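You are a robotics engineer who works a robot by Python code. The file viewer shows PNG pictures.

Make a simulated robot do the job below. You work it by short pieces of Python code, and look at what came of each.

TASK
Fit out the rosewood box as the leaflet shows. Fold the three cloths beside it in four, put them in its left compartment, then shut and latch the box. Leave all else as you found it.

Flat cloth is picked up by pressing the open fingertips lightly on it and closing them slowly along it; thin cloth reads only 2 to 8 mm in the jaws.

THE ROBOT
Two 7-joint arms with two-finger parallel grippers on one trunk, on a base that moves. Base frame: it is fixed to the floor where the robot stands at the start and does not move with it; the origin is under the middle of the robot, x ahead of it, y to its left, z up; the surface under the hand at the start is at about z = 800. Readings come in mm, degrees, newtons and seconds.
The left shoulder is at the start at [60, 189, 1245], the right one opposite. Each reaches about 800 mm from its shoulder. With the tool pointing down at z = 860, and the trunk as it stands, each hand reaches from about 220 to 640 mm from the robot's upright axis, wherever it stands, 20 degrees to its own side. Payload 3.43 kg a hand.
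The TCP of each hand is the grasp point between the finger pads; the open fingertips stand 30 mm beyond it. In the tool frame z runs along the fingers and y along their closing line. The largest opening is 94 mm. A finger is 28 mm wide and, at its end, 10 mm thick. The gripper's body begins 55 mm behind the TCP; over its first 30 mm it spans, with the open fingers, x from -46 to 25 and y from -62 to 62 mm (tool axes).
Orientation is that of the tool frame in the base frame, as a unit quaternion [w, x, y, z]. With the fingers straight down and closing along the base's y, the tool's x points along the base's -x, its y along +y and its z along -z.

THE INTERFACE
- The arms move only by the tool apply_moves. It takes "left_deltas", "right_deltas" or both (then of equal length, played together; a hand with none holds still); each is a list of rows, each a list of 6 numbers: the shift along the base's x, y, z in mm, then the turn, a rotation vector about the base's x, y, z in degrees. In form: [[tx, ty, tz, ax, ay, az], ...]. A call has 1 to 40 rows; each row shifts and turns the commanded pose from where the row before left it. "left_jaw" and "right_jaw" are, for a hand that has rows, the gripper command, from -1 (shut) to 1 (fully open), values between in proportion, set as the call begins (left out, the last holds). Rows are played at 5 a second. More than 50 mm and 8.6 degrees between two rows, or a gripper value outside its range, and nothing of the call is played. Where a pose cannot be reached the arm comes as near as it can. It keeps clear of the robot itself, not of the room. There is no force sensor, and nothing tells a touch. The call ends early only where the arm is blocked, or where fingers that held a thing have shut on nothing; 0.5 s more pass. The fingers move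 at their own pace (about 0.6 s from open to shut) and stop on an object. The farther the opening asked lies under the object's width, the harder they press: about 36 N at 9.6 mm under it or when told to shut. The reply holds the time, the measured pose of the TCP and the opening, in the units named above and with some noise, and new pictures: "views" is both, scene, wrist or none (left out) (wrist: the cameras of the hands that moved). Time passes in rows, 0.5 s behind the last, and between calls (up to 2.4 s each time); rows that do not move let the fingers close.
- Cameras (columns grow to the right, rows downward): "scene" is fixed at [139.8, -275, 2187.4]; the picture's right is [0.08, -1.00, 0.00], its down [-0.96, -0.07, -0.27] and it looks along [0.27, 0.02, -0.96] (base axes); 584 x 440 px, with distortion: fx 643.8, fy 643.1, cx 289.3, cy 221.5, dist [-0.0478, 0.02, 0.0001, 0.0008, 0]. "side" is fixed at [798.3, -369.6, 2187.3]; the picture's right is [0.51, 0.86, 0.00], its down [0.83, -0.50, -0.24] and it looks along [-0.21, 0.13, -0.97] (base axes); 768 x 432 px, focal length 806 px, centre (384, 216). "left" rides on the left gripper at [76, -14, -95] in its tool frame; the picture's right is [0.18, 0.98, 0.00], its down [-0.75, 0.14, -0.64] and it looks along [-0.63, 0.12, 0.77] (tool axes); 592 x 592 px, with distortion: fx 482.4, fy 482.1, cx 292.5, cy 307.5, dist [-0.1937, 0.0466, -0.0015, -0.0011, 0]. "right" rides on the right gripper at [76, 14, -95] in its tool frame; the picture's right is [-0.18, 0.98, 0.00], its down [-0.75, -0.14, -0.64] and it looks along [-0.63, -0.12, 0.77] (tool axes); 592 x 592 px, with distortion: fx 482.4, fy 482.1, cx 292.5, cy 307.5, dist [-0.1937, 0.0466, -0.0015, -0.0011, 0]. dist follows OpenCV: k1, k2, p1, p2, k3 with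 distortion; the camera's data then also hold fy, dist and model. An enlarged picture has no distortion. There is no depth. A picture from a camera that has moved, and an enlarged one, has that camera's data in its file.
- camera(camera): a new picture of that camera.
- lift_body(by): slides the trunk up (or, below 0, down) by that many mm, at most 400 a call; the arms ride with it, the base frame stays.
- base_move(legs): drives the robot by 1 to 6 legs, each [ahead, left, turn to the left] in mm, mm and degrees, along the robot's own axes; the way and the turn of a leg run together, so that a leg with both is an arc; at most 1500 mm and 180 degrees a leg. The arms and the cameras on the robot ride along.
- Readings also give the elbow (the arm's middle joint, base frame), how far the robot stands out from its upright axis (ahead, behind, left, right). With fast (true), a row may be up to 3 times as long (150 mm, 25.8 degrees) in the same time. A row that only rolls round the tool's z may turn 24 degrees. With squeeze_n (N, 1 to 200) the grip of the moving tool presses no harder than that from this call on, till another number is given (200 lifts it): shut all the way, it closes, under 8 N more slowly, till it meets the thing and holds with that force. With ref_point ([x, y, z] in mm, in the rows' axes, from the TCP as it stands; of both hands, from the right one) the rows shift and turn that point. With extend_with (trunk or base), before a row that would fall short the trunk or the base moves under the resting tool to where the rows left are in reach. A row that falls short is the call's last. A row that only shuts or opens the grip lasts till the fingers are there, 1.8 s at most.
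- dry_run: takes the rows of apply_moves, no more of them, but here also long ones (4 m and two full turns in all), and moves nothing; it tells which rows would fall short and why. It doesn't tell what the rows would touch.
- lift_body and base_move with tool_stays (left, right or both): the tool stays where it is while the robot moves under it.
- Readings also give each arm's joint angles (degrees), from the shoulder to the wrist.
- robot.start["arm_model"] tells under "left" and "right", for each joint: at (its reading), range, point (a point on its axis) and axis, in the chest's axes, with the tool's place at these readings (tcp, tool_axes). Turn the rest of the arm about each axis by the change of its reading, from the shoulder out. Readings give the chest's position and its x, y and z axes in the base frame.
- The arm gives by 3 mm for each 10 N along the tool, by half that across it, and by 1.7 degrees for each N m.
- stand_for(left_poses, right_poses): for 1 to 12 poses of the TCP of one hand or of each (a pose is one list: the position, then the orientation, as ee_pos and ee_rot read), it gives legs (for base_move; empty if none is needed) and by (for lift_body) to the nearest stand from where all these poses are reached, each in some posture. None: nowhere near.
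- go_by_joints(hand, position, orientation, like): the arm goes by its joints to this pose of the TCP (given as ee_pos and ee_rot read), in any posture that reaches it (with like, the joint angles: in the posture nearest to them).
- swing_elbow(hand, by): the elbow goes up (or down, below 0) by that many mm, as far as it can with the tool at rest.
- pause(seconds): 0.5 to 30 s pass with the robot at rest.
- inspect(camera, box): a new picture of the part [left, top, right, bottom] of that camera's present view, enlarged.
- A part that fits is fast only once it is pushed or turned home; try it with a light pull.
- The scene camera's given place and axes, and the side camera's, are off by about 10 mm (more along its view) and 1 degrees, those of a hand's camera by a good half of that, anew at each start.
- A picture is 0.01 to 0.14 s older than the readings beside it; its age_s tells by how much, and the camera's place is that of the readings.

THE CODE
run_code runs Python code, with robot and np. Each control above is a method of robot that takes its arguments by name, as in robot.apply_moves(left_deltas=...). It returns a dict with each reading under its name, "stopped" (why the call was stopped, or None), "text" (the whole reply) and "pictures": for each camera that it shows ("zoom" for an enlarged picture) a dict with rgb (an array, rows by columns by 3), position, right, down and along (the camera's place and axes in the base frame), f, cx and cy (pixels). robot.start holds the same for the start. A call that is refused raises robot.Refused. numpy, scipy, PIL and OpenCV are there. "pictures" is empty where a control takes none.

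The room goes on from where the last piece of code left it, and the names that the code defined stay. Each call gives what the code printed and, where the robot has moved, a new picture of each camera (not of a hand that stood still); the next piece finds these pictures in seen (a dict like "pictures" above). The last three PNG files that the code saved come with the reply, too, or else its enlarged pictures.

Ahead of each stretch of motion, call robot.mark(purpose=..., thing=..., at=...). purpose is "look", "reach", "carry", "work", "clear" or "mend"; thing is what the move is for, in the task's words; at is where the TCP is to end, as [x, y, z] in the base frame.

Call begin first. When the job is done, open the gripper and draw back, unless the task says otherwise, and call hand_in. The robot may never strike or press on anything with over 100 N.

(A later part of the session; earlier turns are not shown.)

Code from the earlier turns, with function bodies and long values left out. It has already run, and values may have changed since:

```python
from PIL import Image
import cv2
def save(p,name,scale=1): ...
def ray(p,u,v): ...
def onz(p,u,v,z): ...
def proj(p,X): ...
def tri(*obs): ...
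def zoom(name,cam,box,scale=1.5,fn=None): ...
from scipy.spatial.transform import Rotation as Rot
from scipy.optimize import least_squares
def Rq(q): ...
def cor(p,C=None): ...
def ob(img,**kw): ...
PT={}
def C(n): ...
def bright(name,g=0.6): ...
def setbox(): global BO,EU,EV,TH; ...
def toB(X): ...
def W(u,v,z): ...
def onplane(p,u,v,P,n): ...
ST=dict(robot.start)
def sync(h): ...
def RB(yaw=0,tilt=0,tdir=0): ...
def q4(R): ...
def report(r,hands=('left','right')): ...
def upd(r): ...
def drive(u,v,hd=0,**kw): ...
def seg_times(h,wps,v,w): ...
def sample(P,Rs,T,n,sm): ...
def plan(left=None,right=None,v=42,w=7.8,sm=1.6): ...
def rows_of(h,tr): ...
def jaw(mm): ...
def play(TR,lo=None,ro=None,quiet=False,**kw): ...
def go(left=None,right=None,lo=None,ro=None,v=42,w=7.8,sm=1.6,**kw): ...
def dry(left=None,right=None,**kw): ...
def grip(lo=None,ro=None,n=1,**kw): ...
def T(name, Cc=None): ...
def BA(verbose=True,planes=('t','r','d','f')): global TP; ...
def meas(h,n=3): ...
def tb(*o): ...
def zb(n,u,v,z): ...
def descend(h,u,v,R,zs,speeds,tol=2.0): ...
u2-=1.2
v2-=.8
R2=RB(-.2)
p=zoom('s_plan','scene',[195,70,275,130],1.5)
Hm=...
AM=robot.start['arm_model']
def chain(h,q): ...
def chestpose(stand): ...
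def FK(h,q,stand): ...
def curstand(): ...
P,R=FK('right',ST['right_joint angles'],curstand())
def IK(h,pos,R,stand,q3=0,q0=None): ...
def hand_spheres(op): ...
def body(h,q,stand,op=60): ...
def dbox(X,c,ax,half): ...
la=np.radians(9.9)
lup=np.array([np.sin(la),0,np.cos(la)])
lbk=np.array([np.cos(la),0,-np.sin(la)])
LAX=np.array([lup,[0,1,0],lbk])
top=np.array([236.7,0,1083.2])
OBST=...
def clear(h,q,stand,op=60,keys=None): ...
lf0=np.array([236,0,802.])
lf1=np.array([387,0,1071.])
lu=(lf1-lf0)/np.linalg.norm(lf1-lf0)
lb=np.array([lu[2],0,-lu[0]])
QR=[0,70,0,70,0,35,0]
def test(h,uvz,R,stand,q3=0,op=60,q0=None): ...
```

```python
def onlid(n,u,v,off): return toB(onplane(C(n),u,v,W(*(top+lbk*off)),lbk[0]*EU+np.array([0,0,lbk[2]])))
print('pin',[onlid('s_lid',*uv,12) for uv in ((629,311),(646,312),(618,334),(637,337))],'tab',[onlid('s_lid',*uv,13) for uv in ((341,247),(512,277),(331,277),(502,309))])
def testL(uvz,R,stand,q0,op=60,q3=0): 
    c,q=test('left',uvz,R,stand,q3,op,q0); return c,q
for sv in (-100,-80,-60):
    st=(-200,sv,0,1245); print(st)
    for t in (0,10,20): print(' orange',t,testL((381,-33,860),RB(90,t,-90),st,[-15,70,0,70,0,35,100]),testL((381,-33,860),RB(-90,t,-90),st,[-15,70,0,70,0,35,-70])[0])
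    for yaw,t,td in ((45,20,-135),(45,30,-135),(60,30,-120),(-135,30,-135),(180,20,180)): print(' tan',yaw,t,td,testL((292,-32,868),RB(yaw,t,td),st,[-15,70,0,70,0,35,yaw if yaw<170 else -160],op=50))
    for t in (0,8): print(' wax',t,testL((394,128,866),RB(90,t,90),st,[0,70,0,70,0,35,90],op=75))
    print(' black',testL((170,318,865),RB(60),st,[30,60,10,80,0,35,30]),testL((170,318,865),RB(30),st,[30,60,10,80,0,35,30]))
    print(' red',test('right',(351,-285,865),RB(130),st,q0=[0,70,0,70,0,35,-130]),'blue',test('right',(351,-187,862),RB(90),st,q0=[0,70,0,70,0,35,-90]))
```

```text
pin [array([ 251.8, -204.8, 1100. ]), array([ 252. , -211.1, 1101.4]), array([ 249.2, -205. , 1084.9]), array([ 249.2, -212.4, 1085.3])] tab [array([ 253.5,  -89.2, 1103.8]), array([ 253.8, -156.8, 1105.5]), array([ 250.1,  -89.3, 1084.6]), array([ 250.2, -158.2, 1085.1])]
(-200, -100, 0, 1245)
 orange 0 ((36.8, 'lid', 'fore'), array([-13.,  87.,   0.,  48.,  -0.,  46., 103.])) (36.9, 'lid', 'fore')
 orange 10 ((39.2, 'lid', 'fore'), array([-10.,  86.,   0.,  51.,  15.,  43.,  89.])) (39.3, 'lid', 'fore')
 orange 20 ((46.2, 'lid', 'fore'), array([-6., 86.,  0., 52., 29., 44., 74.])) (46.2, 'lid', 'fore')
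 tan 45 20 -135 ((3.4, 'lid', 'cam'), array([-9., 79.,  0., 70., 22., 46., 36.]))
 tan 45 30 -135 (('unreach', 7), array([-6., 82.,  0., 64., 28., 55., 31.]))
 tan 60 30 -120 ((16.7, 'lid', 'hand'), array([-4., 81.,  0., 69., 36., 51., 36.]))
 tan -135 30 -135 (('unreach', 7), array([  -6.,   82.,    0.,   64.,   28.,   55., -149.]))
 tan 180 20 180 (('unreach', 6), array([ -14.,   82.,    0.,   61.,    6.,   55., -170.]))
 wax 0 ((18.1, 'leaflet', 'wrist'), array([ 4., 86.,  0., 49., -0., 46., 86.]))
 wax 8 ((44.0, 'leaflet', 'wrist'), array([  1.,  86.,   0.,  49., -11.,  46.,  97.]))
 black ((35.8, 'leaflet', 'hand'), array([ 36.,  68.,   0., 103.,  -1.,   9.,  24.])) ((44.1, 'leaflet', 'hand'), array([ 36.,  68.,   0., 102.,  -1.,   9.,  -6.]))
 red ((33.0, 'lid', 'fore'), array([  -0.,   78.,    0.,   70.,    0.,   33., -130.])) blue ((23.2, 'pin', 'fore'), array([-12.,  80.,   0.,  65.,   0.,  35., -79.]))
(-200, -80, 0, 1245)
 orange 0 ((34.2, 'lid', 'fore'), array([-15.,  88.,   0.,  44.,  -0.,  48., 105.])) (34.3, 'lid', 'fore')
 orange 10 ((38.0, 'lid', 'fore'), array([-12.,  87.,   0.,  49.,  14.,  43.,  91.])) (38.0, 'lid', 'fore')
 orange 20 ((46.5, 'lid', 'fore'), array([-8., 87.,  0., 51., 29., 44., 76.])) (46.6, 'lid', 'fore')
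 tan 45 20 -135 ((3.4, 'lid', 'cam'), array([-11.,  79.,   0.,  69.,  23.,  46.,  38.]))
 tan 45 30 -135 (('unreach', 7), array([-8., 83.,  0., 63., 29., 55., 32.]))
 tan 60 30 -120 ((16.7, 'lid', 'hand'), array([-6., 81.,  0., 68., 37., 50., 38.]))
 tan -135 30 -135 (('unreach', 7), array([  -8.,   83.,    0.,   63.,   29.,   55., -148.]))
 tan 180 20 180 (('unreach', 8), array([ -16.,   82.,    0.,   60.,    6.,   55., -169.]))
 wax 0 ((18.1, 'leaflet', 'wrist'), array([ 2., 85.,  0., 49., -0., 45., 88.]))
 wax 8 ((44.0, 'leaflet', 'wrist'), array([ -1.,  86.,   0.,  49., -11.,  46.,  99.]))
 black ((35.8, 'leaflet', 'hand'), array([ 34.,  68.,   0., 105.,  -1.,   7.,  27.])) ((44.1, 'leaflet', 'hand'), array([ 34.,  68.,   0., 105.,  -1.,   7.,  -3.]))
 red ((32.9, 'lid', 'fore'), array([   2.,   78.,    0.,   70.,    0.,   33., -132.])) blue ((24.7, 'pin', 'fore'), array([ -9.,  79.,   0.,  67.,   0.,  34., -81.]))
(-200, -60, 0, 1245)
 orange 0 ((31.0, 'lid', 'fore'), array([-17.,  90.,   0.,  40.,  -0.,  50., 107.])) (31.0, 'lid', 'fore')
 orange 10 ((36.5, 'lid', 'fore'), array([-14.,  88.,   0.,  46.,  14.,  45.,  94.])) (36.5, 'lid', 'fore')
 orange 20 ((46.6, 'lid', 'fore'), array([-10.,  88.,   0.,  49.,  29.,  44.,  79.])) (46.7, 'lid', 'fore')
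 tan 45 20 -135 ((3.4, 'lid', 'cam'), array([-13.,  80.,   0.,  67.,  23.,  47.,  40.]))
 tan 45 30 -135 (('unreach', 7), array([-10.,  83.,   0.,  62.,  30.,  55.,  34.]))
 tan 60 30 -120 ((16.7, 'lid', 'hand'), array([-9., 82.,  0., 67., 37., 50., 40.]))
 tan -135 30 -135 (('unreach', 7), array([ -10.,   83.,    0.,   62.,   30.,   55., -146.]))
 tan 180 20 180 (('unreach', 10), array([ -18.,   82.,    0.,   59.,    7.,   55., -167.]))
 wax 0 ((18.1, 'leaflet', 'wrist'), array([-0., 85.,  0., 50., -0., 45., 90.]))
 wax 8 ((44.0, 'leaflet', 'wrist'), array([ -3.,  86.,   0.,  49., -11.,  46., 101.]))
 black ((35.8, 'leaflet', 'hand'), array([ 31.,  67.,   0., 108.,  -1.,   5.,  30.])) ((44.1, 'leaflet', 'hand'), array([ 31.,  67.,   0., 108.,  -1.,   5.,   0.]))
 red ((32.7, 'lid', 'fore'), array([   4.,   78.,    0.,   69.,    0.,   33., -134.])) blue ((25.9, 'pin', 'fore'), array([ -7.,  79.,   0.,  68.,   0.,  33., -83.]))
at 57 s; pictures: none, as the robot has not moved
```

```python
robot.mark(purpose='clear',thing='cross divider',at=W(u2,v2,930).tolist())
r=go(right=[(W(u2,v2,851.5),R2,8)],ro=30,sm=1)
robot.mark(purpose='reach',thing='red box',at=W(351,-285,865).tolist())
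Rw=[(W(u2,v2,890),RB(0),25),(W(u2,v2,935),RB(3)),(W(95,-255,1165),RB(90))]
d=dry(right=Rw)
if 'every row' in d['text']:
    r=go(right=Rw)
    print([ (k,clear(k,ST[k+'_joint angles'],(su,-85,0,1249),94)) for k in ('left','right') for su in (-350,-300,-250,-200)])
    zoom('s18','scene',[420,165,545,290],1.5)
```

```text
right B [  75.5 -267.2  852.7] err [-0.7  0.9  1.2] [ 0.1 -0.2  0. ] open 30.1 q [ 5.6 75.7  2.4 76.8  0.6 24.9 -5.7] elbowB [ -73.2 -253.9 1289. ]
t 57.9 baseB [-448.6  -36.8] 0.5 chest z 1250.1
right hand would fall short: row 14, 15 (row 14: joint 6 at its end (1 is at the shoulder); short by 9.0 mm and 3.0 degrees; the last pose is in reach with the trunk moved by 50.0 mm; with extend_with the robot looks for a place from which the rows are in reach)
at 58 s; pictures: scene, right, side
```

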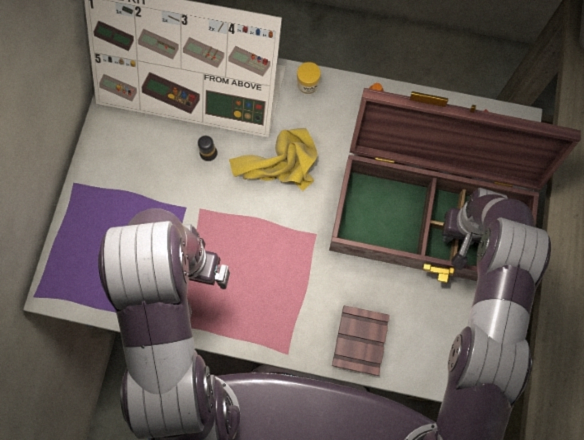

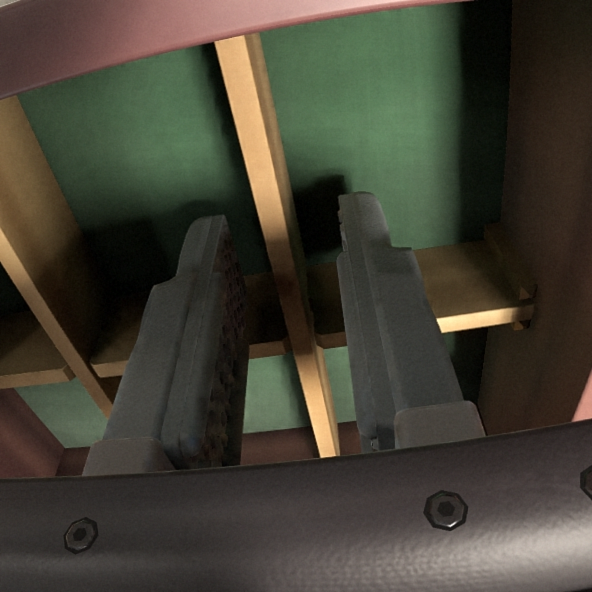

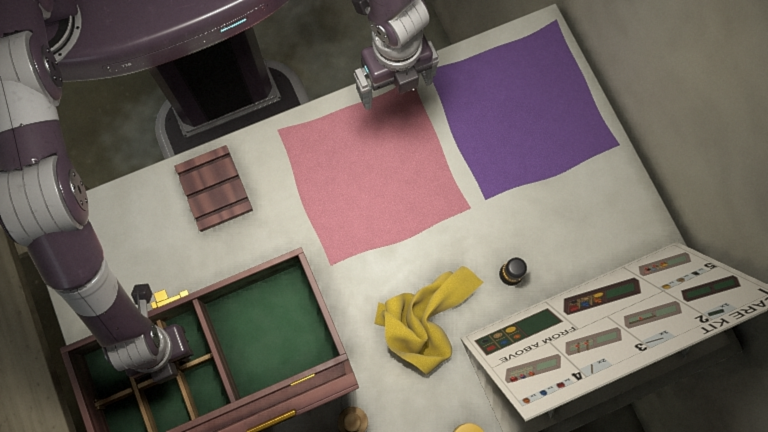

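```python
Rw=[(W(u2,v2,890),RB(0),25),(W(u2,v2,935),RB(3)),(W(95,-255,1165),RB(90,8,0))]
d=dry(right=Rw)
if 'every row' in d['text']:
    r=go(right=Rw,ro=30)
    cl=[ (k,clear(k,ST[k+'_joint angles'],(su,-85,0,ST['chest position'][2]),94)) for k in ('left','right') for su in (-350,-320,-300,-280,-250,-200)]
    print(cl)
    zoom('s18','scene',[420,165,545,290],1.5)
    if min(c[1][0] for c in cl)>15:
        r=drive(-202,-85,0)
        zoom('r19','right',[0,0,592,592],2); bright('r19',.7)
```

```text
every row is in reach
right B [  95.  -254.3 1166.3] err [0.  0.7 1.3] [0.2 0.  0.1] open 30.1 q [  4.1  37.1  -4.8  91.7   1.1  48.1 -94.5] elbowB [-178.3 -239.3 1493. ]
t 61.5 baseB [-448.7  -36.9] 0.5 chest z 1250.1
[('left', (180.4, 'front', 'hand')), ('left', (175.6, 'left', 'hand')), ('left', (175.1, 'front', 'hand')), ('left', (175.1, 'front', 'hand')), ('left', (175.1, 'left', 'hand')), ('left', (168.2, 'lid', 'hand')), ('right', (61.9, 'lid', 'hand')), ('right', (67.0, 'lid', 'hand')), ('right', (63.8, 'lid', 'hand')), ('right', (52.8, 'lid', 'hand')), ('right', (47.2, 'lid', 'hand')), ('right', (59.6, 'lid', 'hand'))]
leg [246.5 -49.1  -0.5]
left B [ 100.7  182.7 1030.6] err [0. 0. 0.] [0. 0. 0.] open 94.1 q [ 18.7   9.6  35.3 123.4   1.2  11.7 -20.1] elbowB [  12.5  155.5 1495.1]
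right B [ 341.5 -307.2 1164.8] err [0. 0. 0.] [0. 0. 0.] open 30.1 q [  4.1  37.2  -4.8  91.6   1.1  48.2 -94.5] elbowB [  67.  -289.2 1492.1]
t 63.8 baseB [-199.9  -84.7] -0.0 chest z 1249.8
at 64 s; pictures: scene, right, left, side, s18.png, r19.png
```

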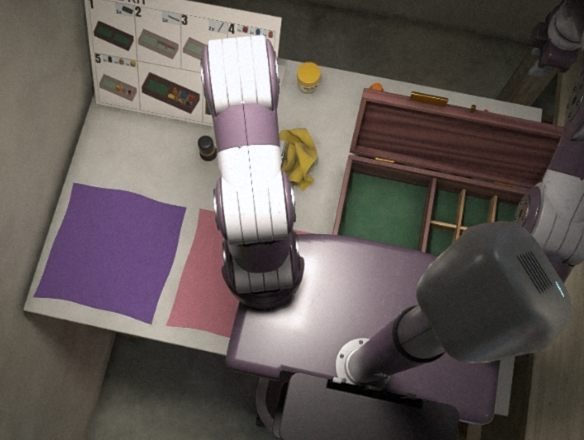

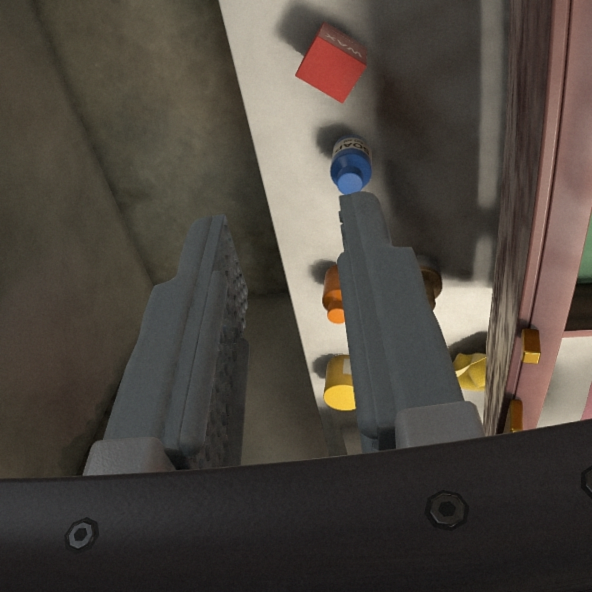

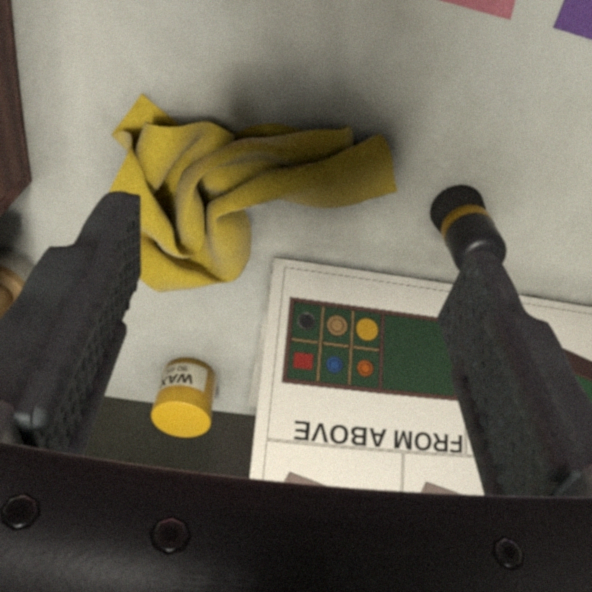

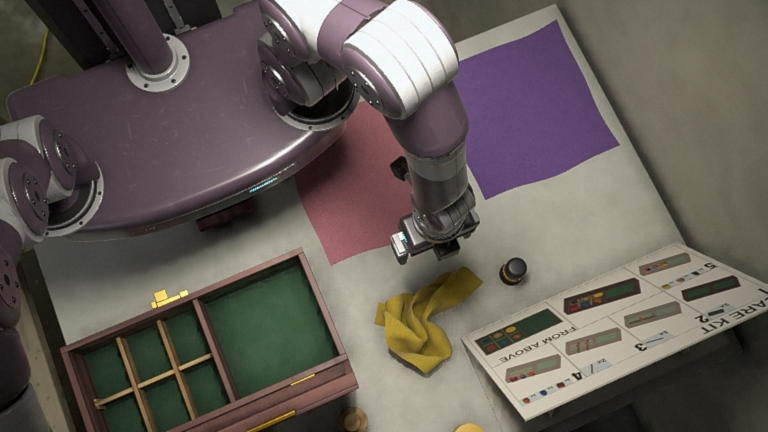

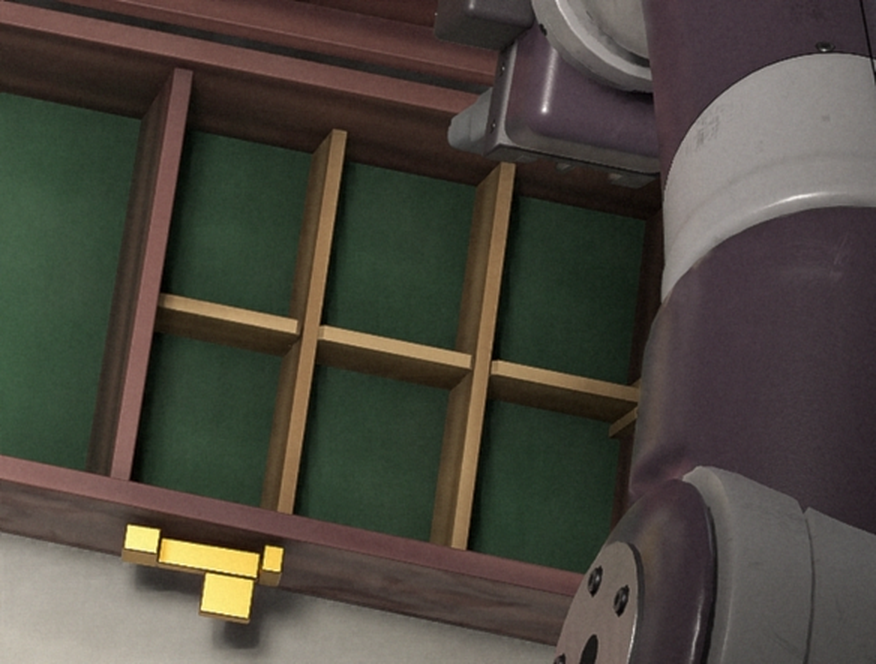

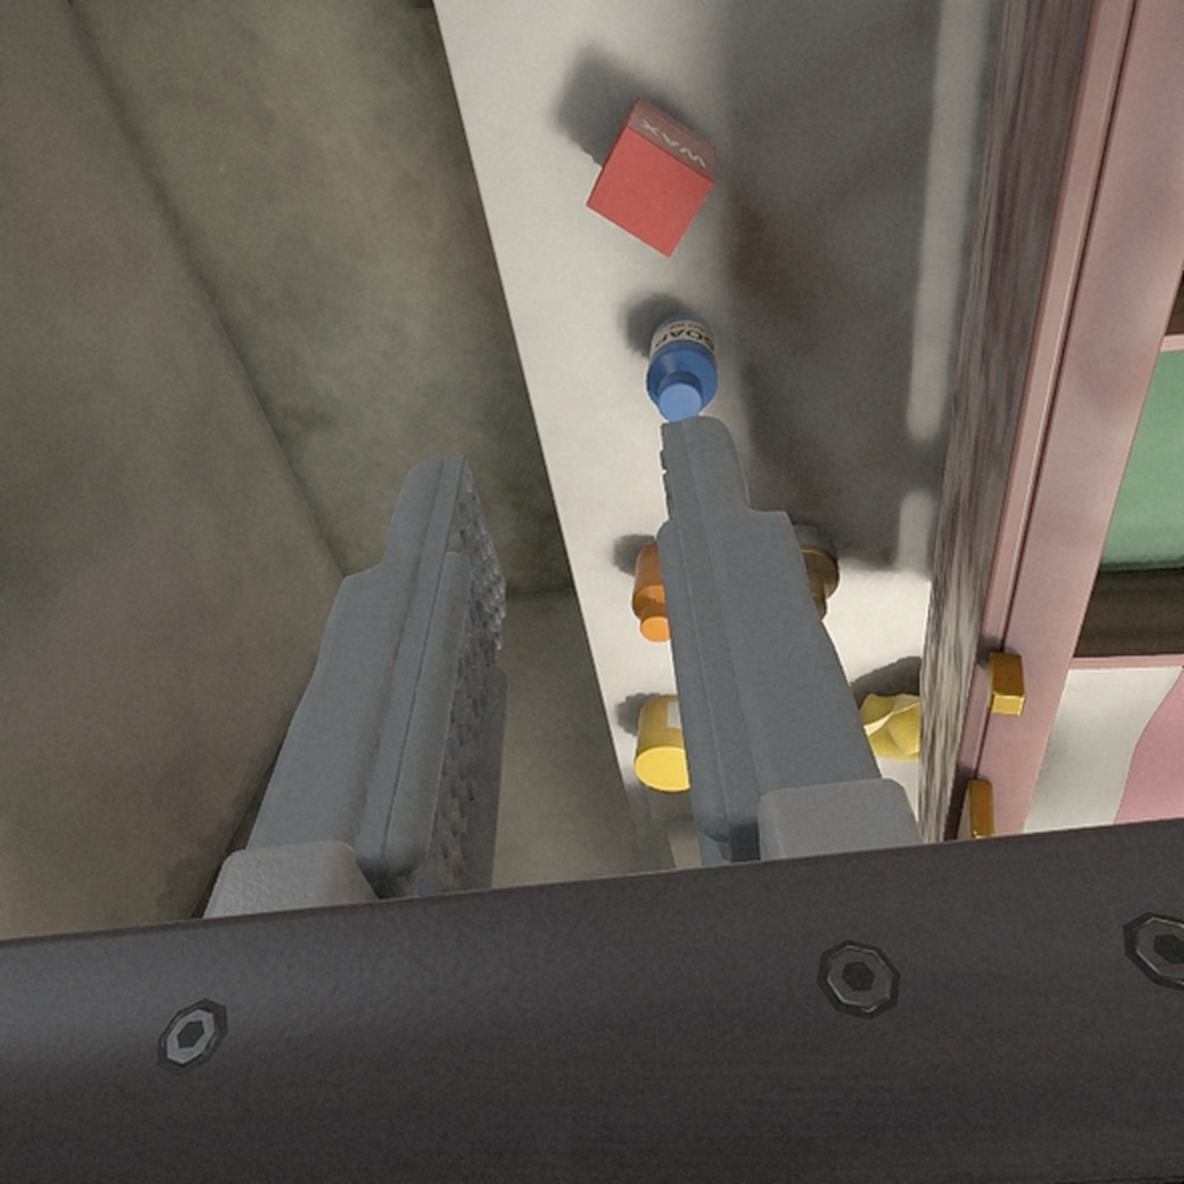

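```python
zoom('r19b','right',[250,10,440,200],1.8)
zoom('l19','left',[80,60,420,440],2)
```

```text
at 64 s; pictures: r19b.png, l19.png
```

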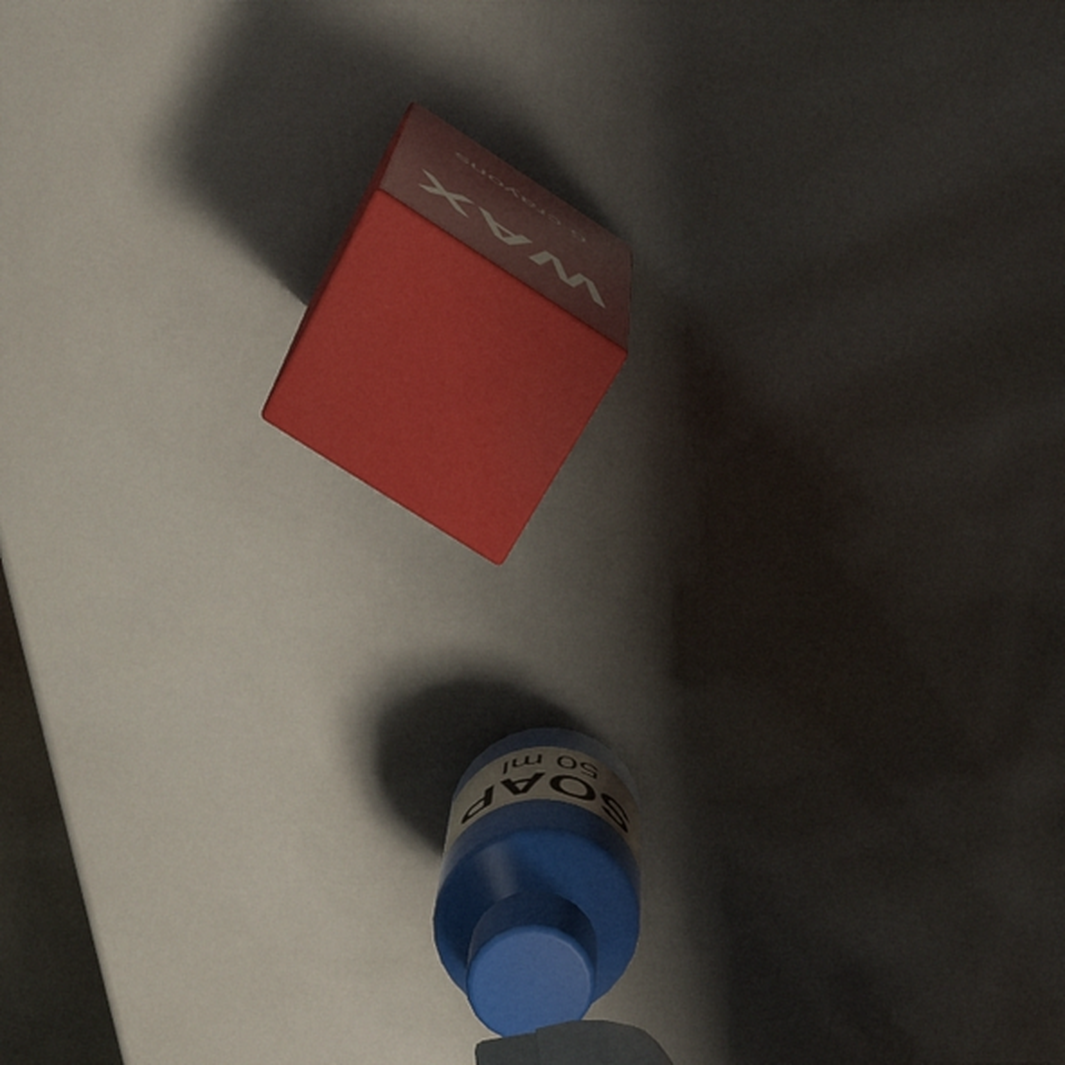

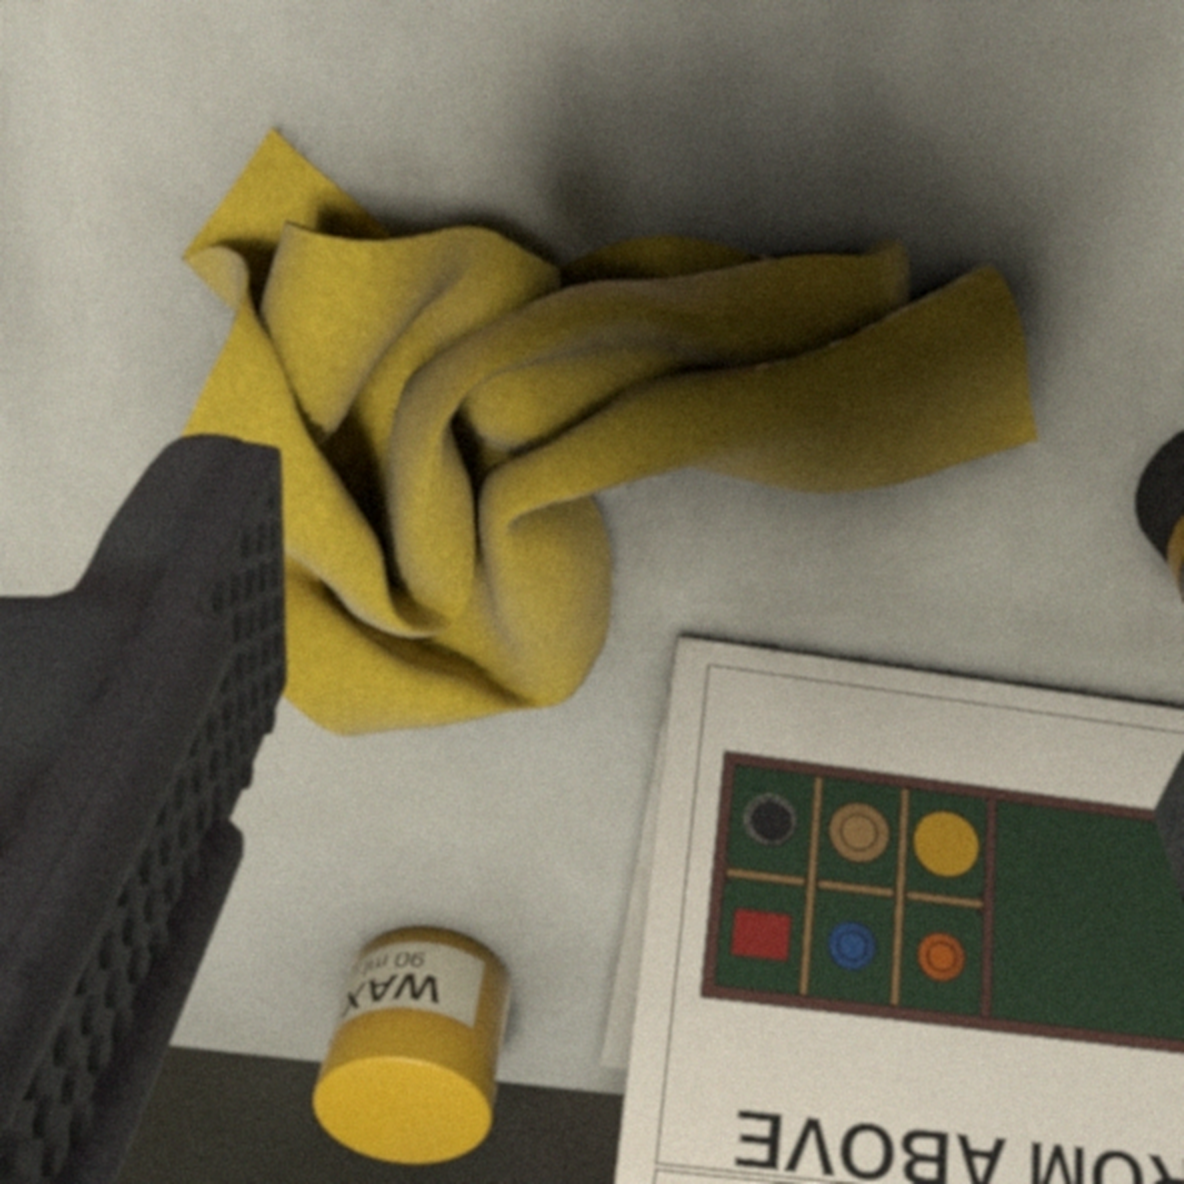

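```python
print('foot',zb('r19b',413,102,800),zb('r19b',632,252,800))
for z in (855,860,865,870):
    c=np.array([zb('r19b',*uv,z) for uv in ((380,188),(629,352),(501,566),(261,415))])
    print(z,c[:,:2].tolist().__repr__()[:0],np.round(c[:,:2],1).tolist(),np.linalg.norm(c-np.roll(c,-1,0),axis=1),c.mean(0),np.degrees(np.arctan2(*(c[0]-c[1]+c[3]-c[2])[[1,0]])).round(1))
print('red far corner',tb(('r19b',261,415),('s_lid',694,321)))
print('blue foot edge',zb('r19b',548,728,800))
for z in (860,865,870,875): print(z,zb('r19b',530,980,z),np.linalg.norm(zb('r19b',467,984,z)-zb('r19b',593,977,z)))
for z in (840,845,850): print(z,'shoulder',zb('r19b',537,917,z),np.linalg.norm(zb('r19b',434,922,z)-zb('r19b',640,912,z)))
print('orange',tb(('r19',656,627),('s_wax',977,465)),'wax',tb(('r19',667,768),('s_wax',252,308)),tb(('l19',403,1108),('s_wax',252,308)))
print('pin',zb('r19',1007,702,1101))
```

```text
foot [ 360.1 -314.6  800. ] [ 326.6 -287.1  800. ]
855  [[360.9, -313.0], [326.6, -285.4], [349.3, -257.0], [384.0, -285.1]] [44.  36.4 44.6 36.2] [ 355.2 -285.1  855. ] -38.9
860  [[360.3, -313.9], [326.5, -286.7], [348.9, -258.6], [383.1, -286.4]] [43.4 35.9 44.  35.7] [ 354.7 -286.4  860. ] -38.9
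865  [[359.7, -314.8], [326.4, -287.9], [348.5, -260.2], [382.3, -287.6]] [42.8 35.4 43.5 35.3] [ 354.2 -287.6  865. ] -38.9
870  [[359.2, -315.7], [326.2, -289.2], [348.0, -261.8], [381.4, -288.8]] [42.3 35.  42.9 34.8] [ 353.7 -288.9  870. ] -38.9
red far corner (array([ 383.6, -285.9,  860.2]), [0.7, 0.7])
blue foot edge [ 348.6 -208.3  800. ]
860 [ 351.9 -186.6  860. ] 22.542250389338378
865 [ 351.4 -189.1  865. ] 22.25260659279333
870 [ 350.9 -191.6  870. ] 21.96296279624827
875 [ 350.4 -194.1  875. ] 21.673318999703227
840 shoulder [ 351.1 -188.9  840. ] 37.9541291760937
845 shoulder [ 350.7 -191.3  845. ] 37.49029815746108
850 shoulder [ 350.3 -193.7  850. ] 37.026467138828586
orange (array([383.5, -33.5, 863.6]), [0.7, 0.7]) wax (array([395.7, 128.4, 849.8]), [0.5, 0.5]) (array([393.9, 127.6, 853.6]), [0.7, 0.7])
pin [ 257.5 -218.3 1101. ]
at 64 s; pictures: none, as the robot has not moved
```

```python
def pathclear(h,TR,op=60,q3=None,keys=None,verbose=True):
    st=curstand(); q=np.array(ST[h+'_joint angles']); out=[]
    for p,R in TR[h]:
        q,e=IK(h,p,R,st,q[2] if q3 is None else q3,q); c=clear(h,q,st,op,keys); out.append((c,round(e,1),np.round(q)))
    i=int(np.argmin([o[0][0] for o in out]))
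    if verbose: print('min clear',out[i][0],'at row',i,'of',len(out),'max ik err',max(o[1] for o in out),'last q',out[-1][2],'last',out[-1][0])
    return out[i][0][0]
def safe(h,wps,op=60,minc=12,q3=0,keys=None,**kw):
    TR=plan(**{h:wps},**kw); c=pathclear(h,TR,op,q3,keys)
    t=robot.dry_run(**{h+'_deltas':rows_of(h,TR[h])[:40]})['text']; print(t)
    return c>=minc and 'every row' in t
RED=(354.8,-286.0); Rr=RB(141.1)
Rw=[(W(356,-290,1040),RB(128,3,0)),(W(*RED,950),Rr),(W(*RED,915),Rr,30)]
if safe('right',Rw+[(W(*RED,862),Rr)]):
    r=go(right=Rw,ro=60); print(clear('right',ST['right_joint angles'],curstand(),60))
    zoom('r20','right',[100,0,500,400],2)
```

```text
min clear (33.9, 'lid', 'fore') at row 11 of 12 max ik err 0.0 last q [   1.   80.    0.   67.    0.   33. -143.] last (33.9, 'lid', 'fore')
every row is in reach
right B [ 352.3 -285.6  916. ] err [-2.4  0.8  1. ] [-0.  -0.   0.1] open 60.0 q [   1.2   68.5    3.6   72.8    0.1   34.9 -142.7] elbowB [ 166.7 -281.7 1324. ]
t 66.3 baseB [-199.9  -84.7] -0.0 chest z 1250.0
(50.6, 'lid', 'hand')
at 66 s; pictures: scene, right, side, r20.png
```

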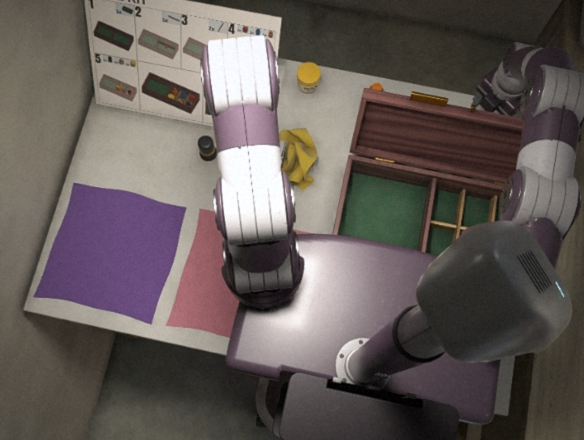

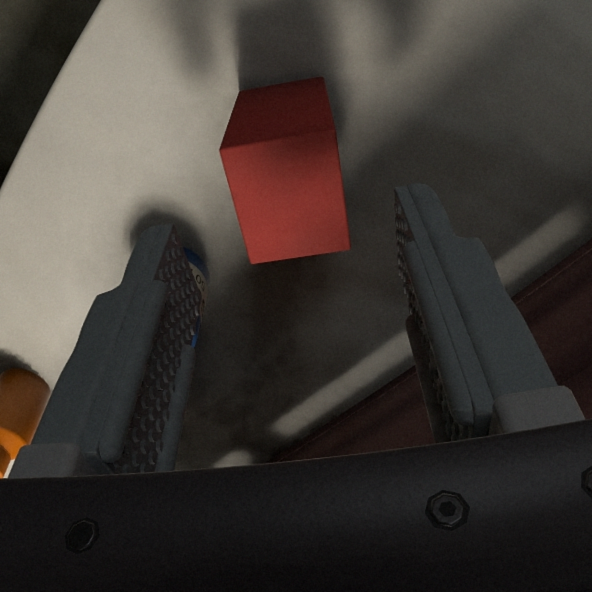

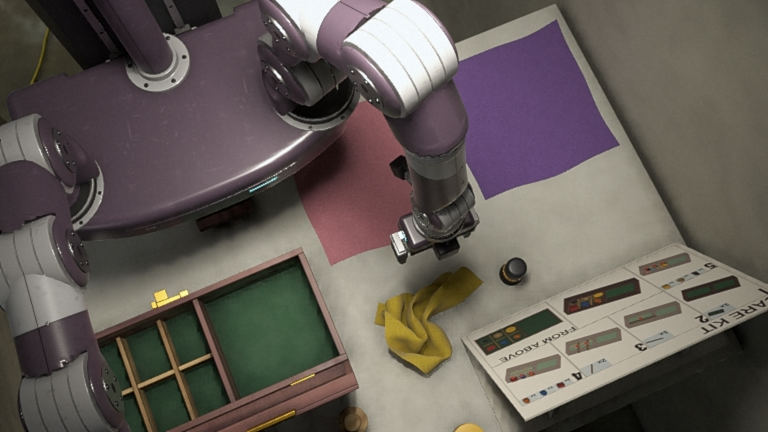

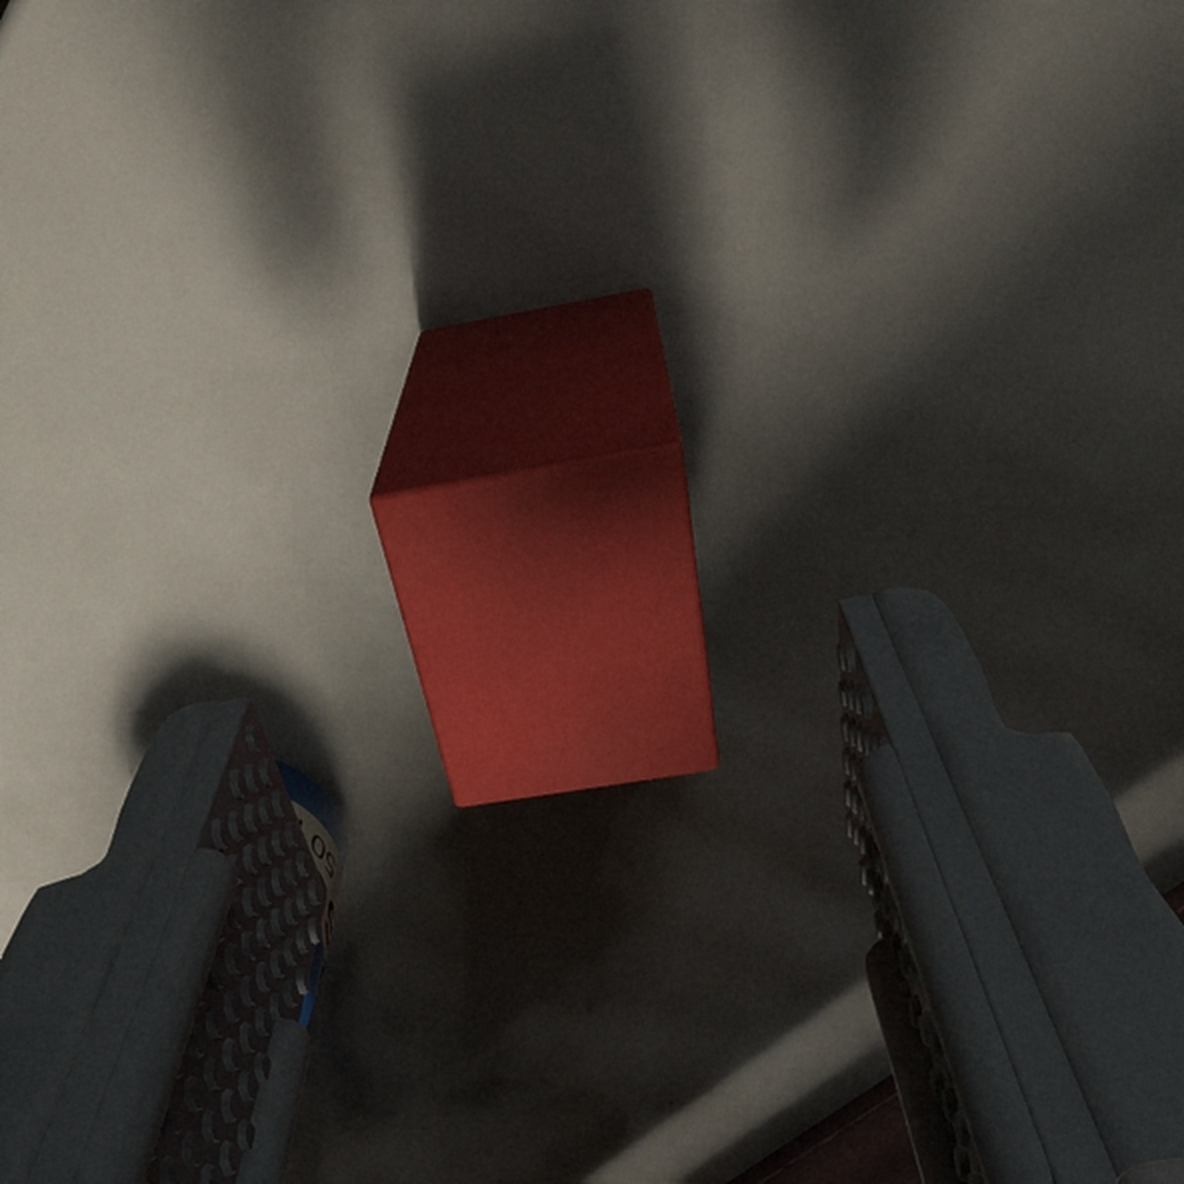

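```python
c=np.array([zb('r20',*uv,860) for uv in ((370,495),(682,443),(719,769),(456,808))]); print(c,c.mean(0),np.linalg.norm(c-np.roll(c,-1,0),axis=1))
print(zb('r20',421,330,800),zb('r20',651,288,800))
sync('right'); RED=tuple(c.mean(0)[:2])
r=go(right=[(W(*RED,895),Rr,20),(W(*RED,862),Rr,18)])
print(clear('right',ST['right_joint angles'],curstand(),60))
r=grip(ro=0,n=4,squeeze_n=20)
```

```text
[[ 382.  -286.   860. ]
 [ 359.  -314.1  860. ]
 [ 324.4 -286.1  860. ]
 [ 347.2 -257.6  860. ]] [ 353.2 -286.   860. ] [36.3 44.5 36.5 44.9]
[ 382.4 -287.7  800. ] [ 360.2 -314.8  800. ]
right B [ 353.5 -285.9  861.4] err [ 0.3  0.  -0.6] [-0.  -0.   0.1] open 60.0 q [   1.2   77.3    3.9   65.5    0.1   33.1 -142.6] elbowB [ 173.6 -281.5 1275.1]
t 67.7 baseB [-199.9  -84.7] -0.0 chest z 1250.0
(33.7, 'lid', 'fore')
right B [ 353.3 -286.1  861.4] err [ 0.1 -0.2 -0.6] [-0.  -0.   0.1] open 39.3 q [   1.2   77.3    3.9   65.5    0.1   33.2 -142.7] elbowB [ 173.6 -281.5 1275.1]
t 69.5 baseB [-199.9  -84.7] -0.0 chest z 1250.0
at 70 s; pictures: scene, right, side
```

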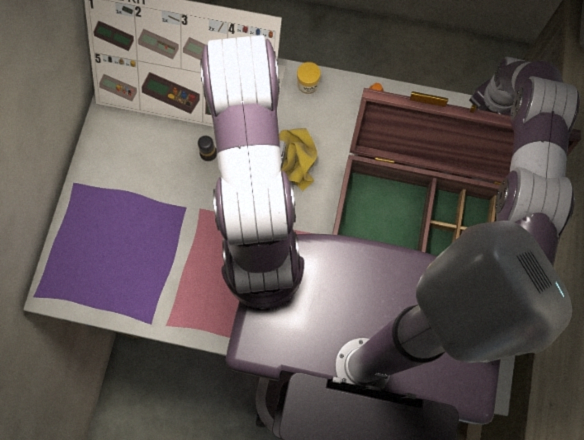

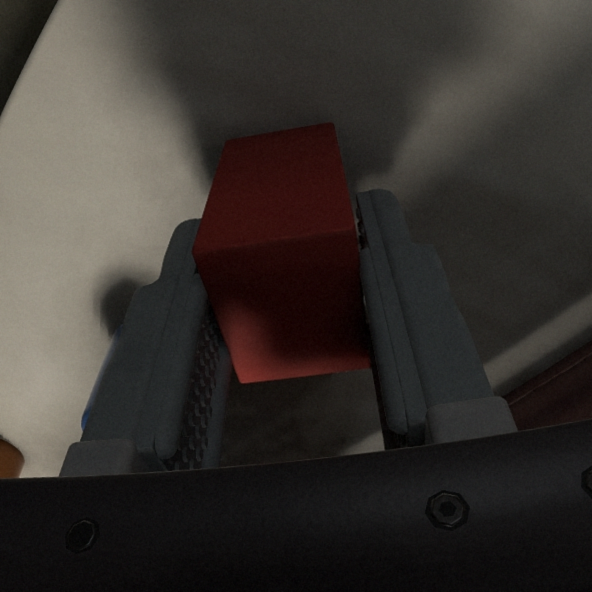

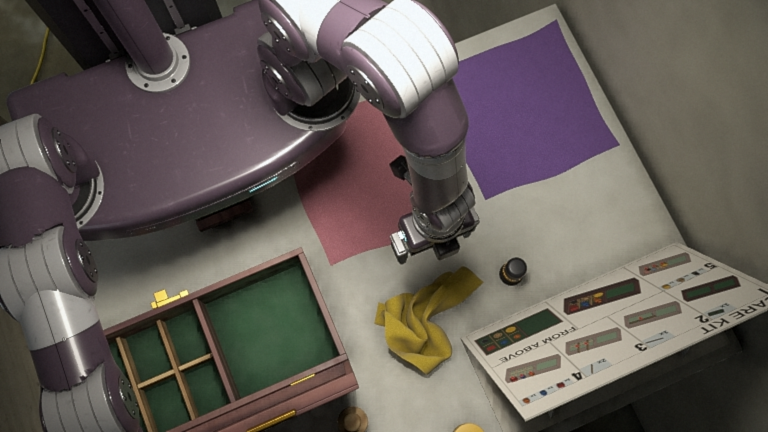

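```python
HELD={'left':[],'right':[]}
_body=body
def body(h,q,stand,op=60):
    out=_body(h,q,stand,op)
    if HELD[h]:
        P,R=FK(h,q,stand); out+=[(P[-1]+R.apply(c),r,'item') for c,r in HELD[h]]
    return out
HELD['right']=[((0,0,20),27),((0,0,40),27)]
Rw=[(W(*RED,885),Rr,18),(W(348,-290,1020),RB(128,2,0)),(W(325,-305,1178),RB(108,7,0)),(W(165,-345,1180),RB(95,2,0)),(W(142,-372,1040),RB(90)),(W(142,-375,935),RB(90))]
if safe('right',Rw,op=40):
    robot.mark(purpose='carry',thing='red box',at=W(142,-375,866).tolist())
    r=go(right=Rw)
    zoom('r21','right',[0,0,592,592],2); bright('r21',.7)
    zoom('d21','side',[50,330,230,432],1.5); bright('d21',.7)
```

```text
min clear (7.6, 'right', 'item') at row 19 of 20 max ik err 0.0 last q [  20.   54.    0.  128.   -1.   -2. -109.] last (7.6, 'right', 'item')
every row is in reach
at 70 s; pictures: scene, side
```

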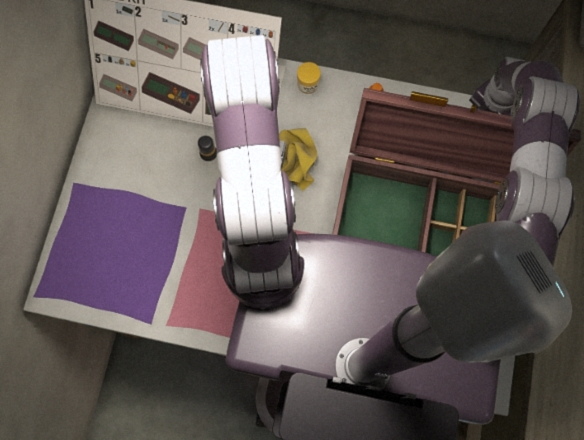

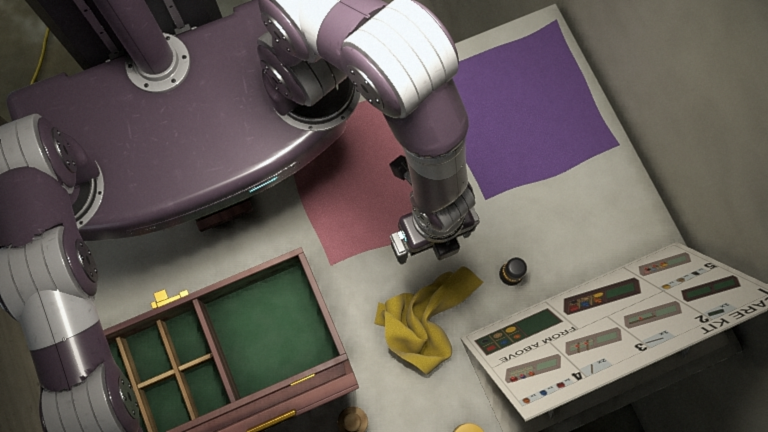

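```python
LID=['lid','tab','pin','leaflet','wall']
Rw[-1]=(W(142,-374,950),RB(90))
if safe('right',Rw,op=40,keys=LID):
    robot.mark(purpose='carry',thing='red box',at=W(142,-375,866).tolist())
    r=go(right=Rw)
    zoom('r21','right',[0,0,592,592],2); bright('r21',.7)
    zoom('d21','side',[50,330,230,432],1.5); bright('d21',.7)
```

```text
min clear (15.8, 'lid', 'hand') at row 19 of 20 max ik err 0.0 last q [ 20.  51.   0. 130. -14.  -0. -96.] last (15.8, 'lid', 'hand')
every row is in reach
right B [ 142.1 -374.7  950.1] err [ 0.  -0.7  0.1] [ 0.1 -0.1 -0. ] open 39.3 q [  19.4   37.    25.   115.1    2.1    2.8 -111.7] elbowB [  94.5 -358.3 1424. ]
t 73.9 baseB [-199.9  -84.7] -0.0 chest z 1253.3
at 74 s; pictures: scene, right, side, r21.png, d21.png
```

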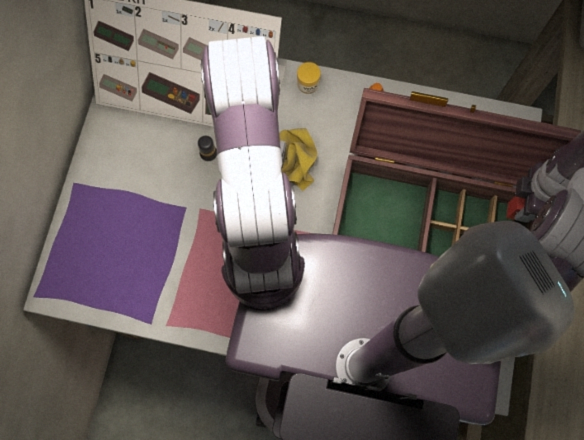

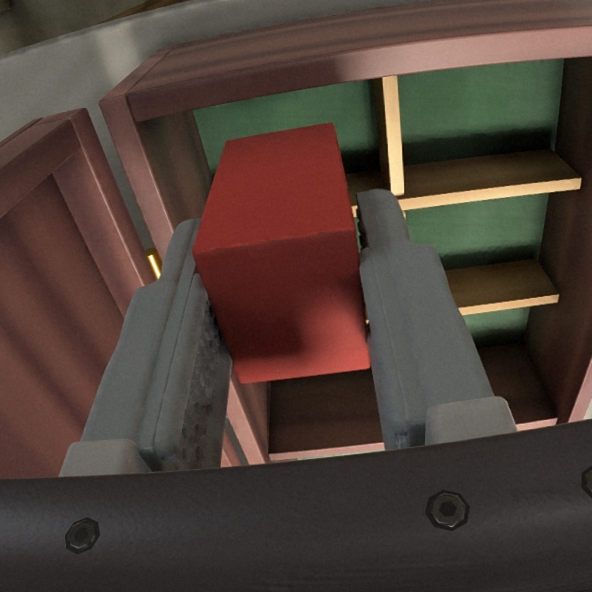

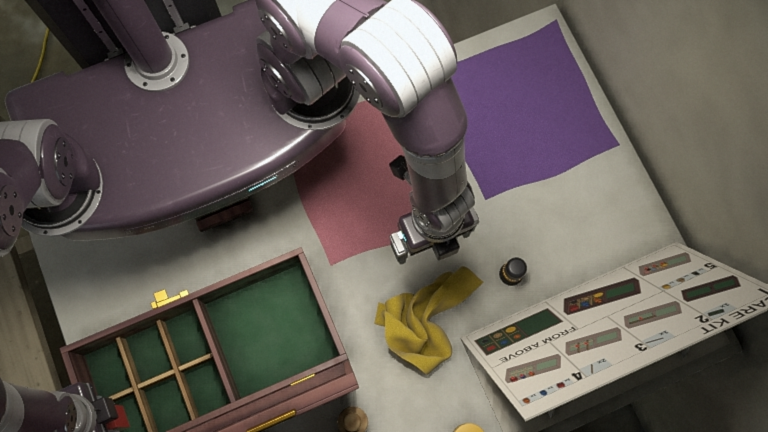

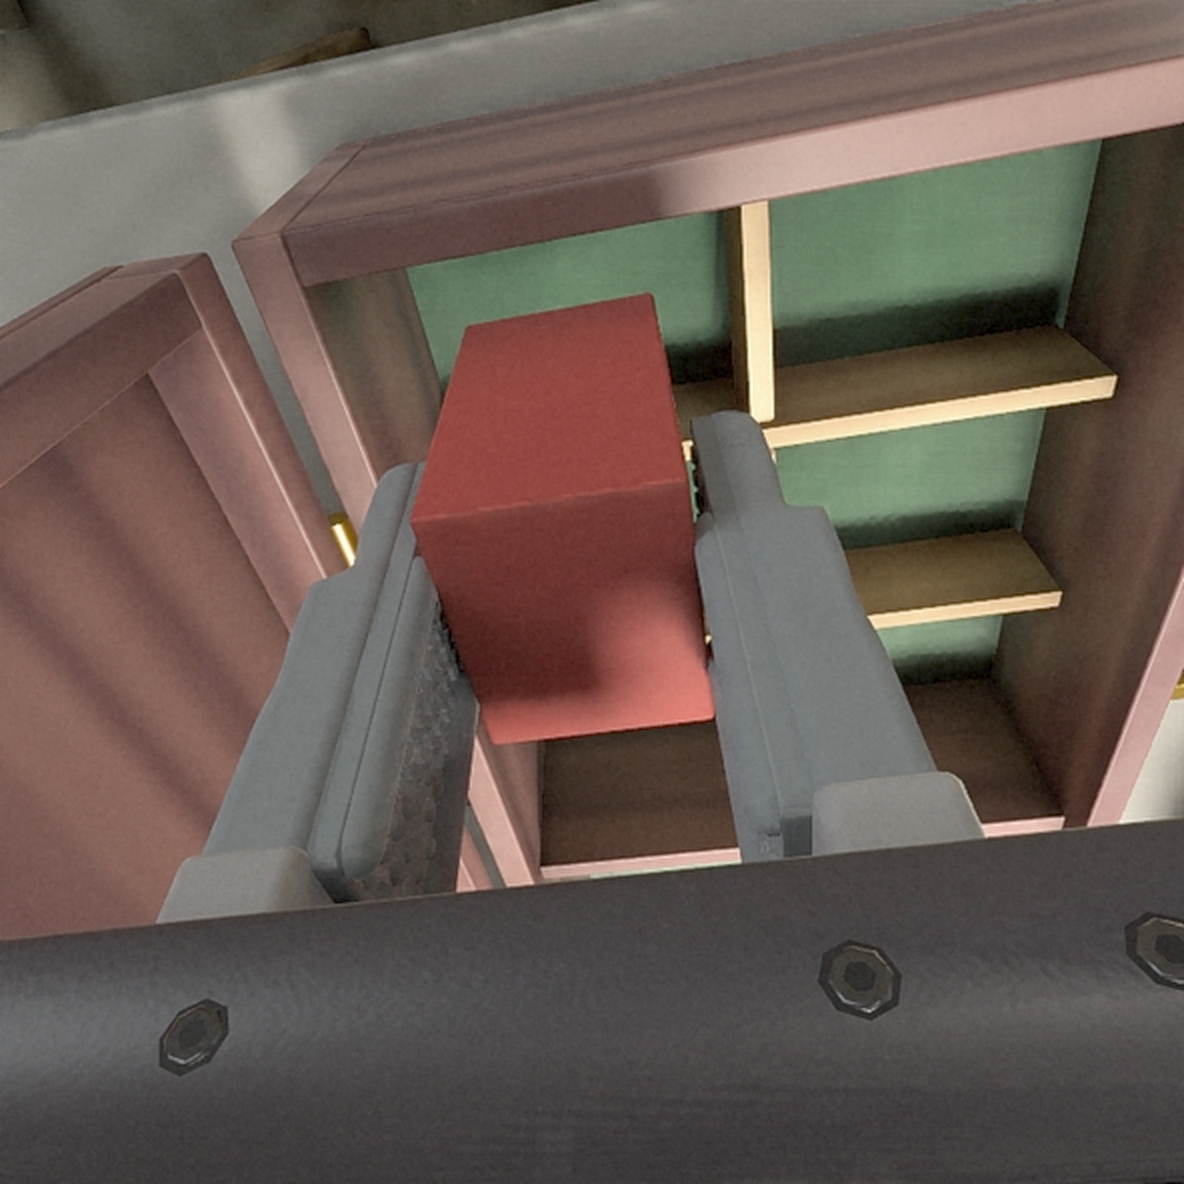

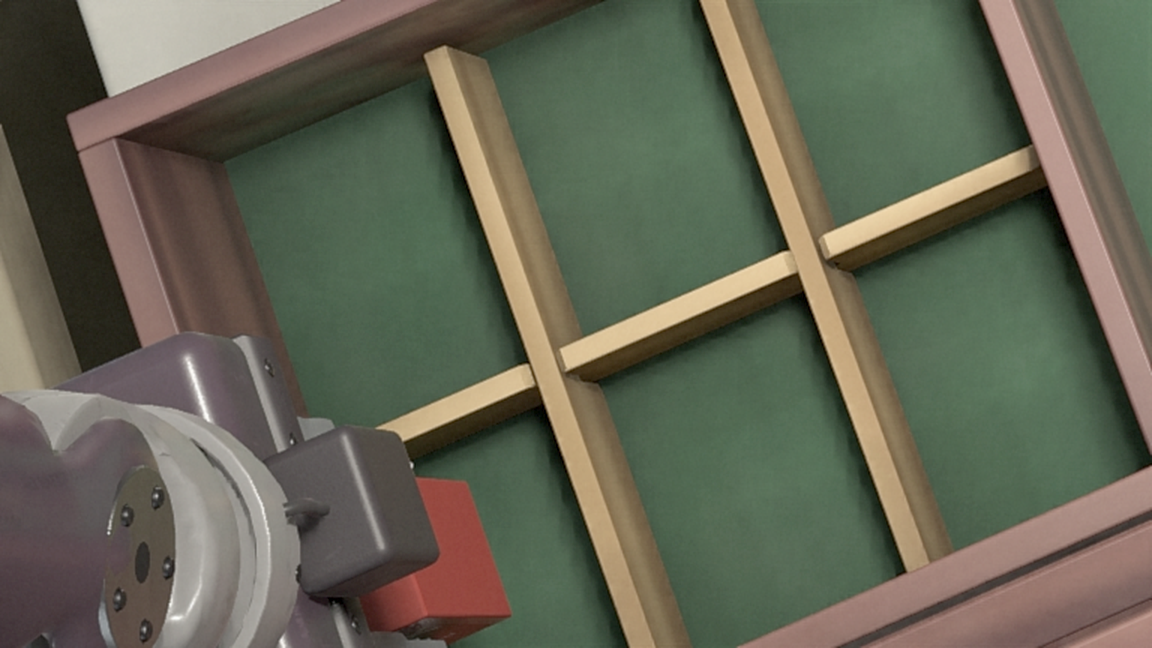

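```python
a,b=zb('d21',467,481,889),zb('d21',511,616,889); print(a,b,'hand',zb('r21',468,325,889),zb('r21',652,294,889),'rim',zb('r21',304,286,883.5))
dv=-374.8-((a[1]+b[1])/2-22); print(dv)
ur,vr=142,-374+float(np.clip(dv,-4,4))
r=go(right=[(W(ur,vr,935),RB(90),20),(W(ur,vr,878),RB(90),25),(W(ur,vr,865),RB(90),7)])
robot.mark(purpose='clear',thing='red box',at=W(ur,vr,935).tolist())
if r['right_ee_pos'][2]<869:
    r=grip(ro=50,n=1)
```

```text
[ 126.4 -352.3  889. ] [ 161.4 -352.8  889. ] hand [ 158.7 -398.3  889. ] [ 124.8 -398.   889. ] rim [ 187.7 -408.7  883.5]
-0.2447247569362503
right B [ 142.1 -374.5  870.3] err [ 0.1 -0.3  5.3] [-0.  -0.2 -0. ] open 39.3 q [  19.4   51.6   24.8  107.7   -0.7   -4.2 -108.9] elbowB [ 127.6 -369.6 1347.9]
t 75.6 baseB [-199.9  -84.7] -0.0 chest z 1245.2
at 76 s; pictures: scene, right, side
```

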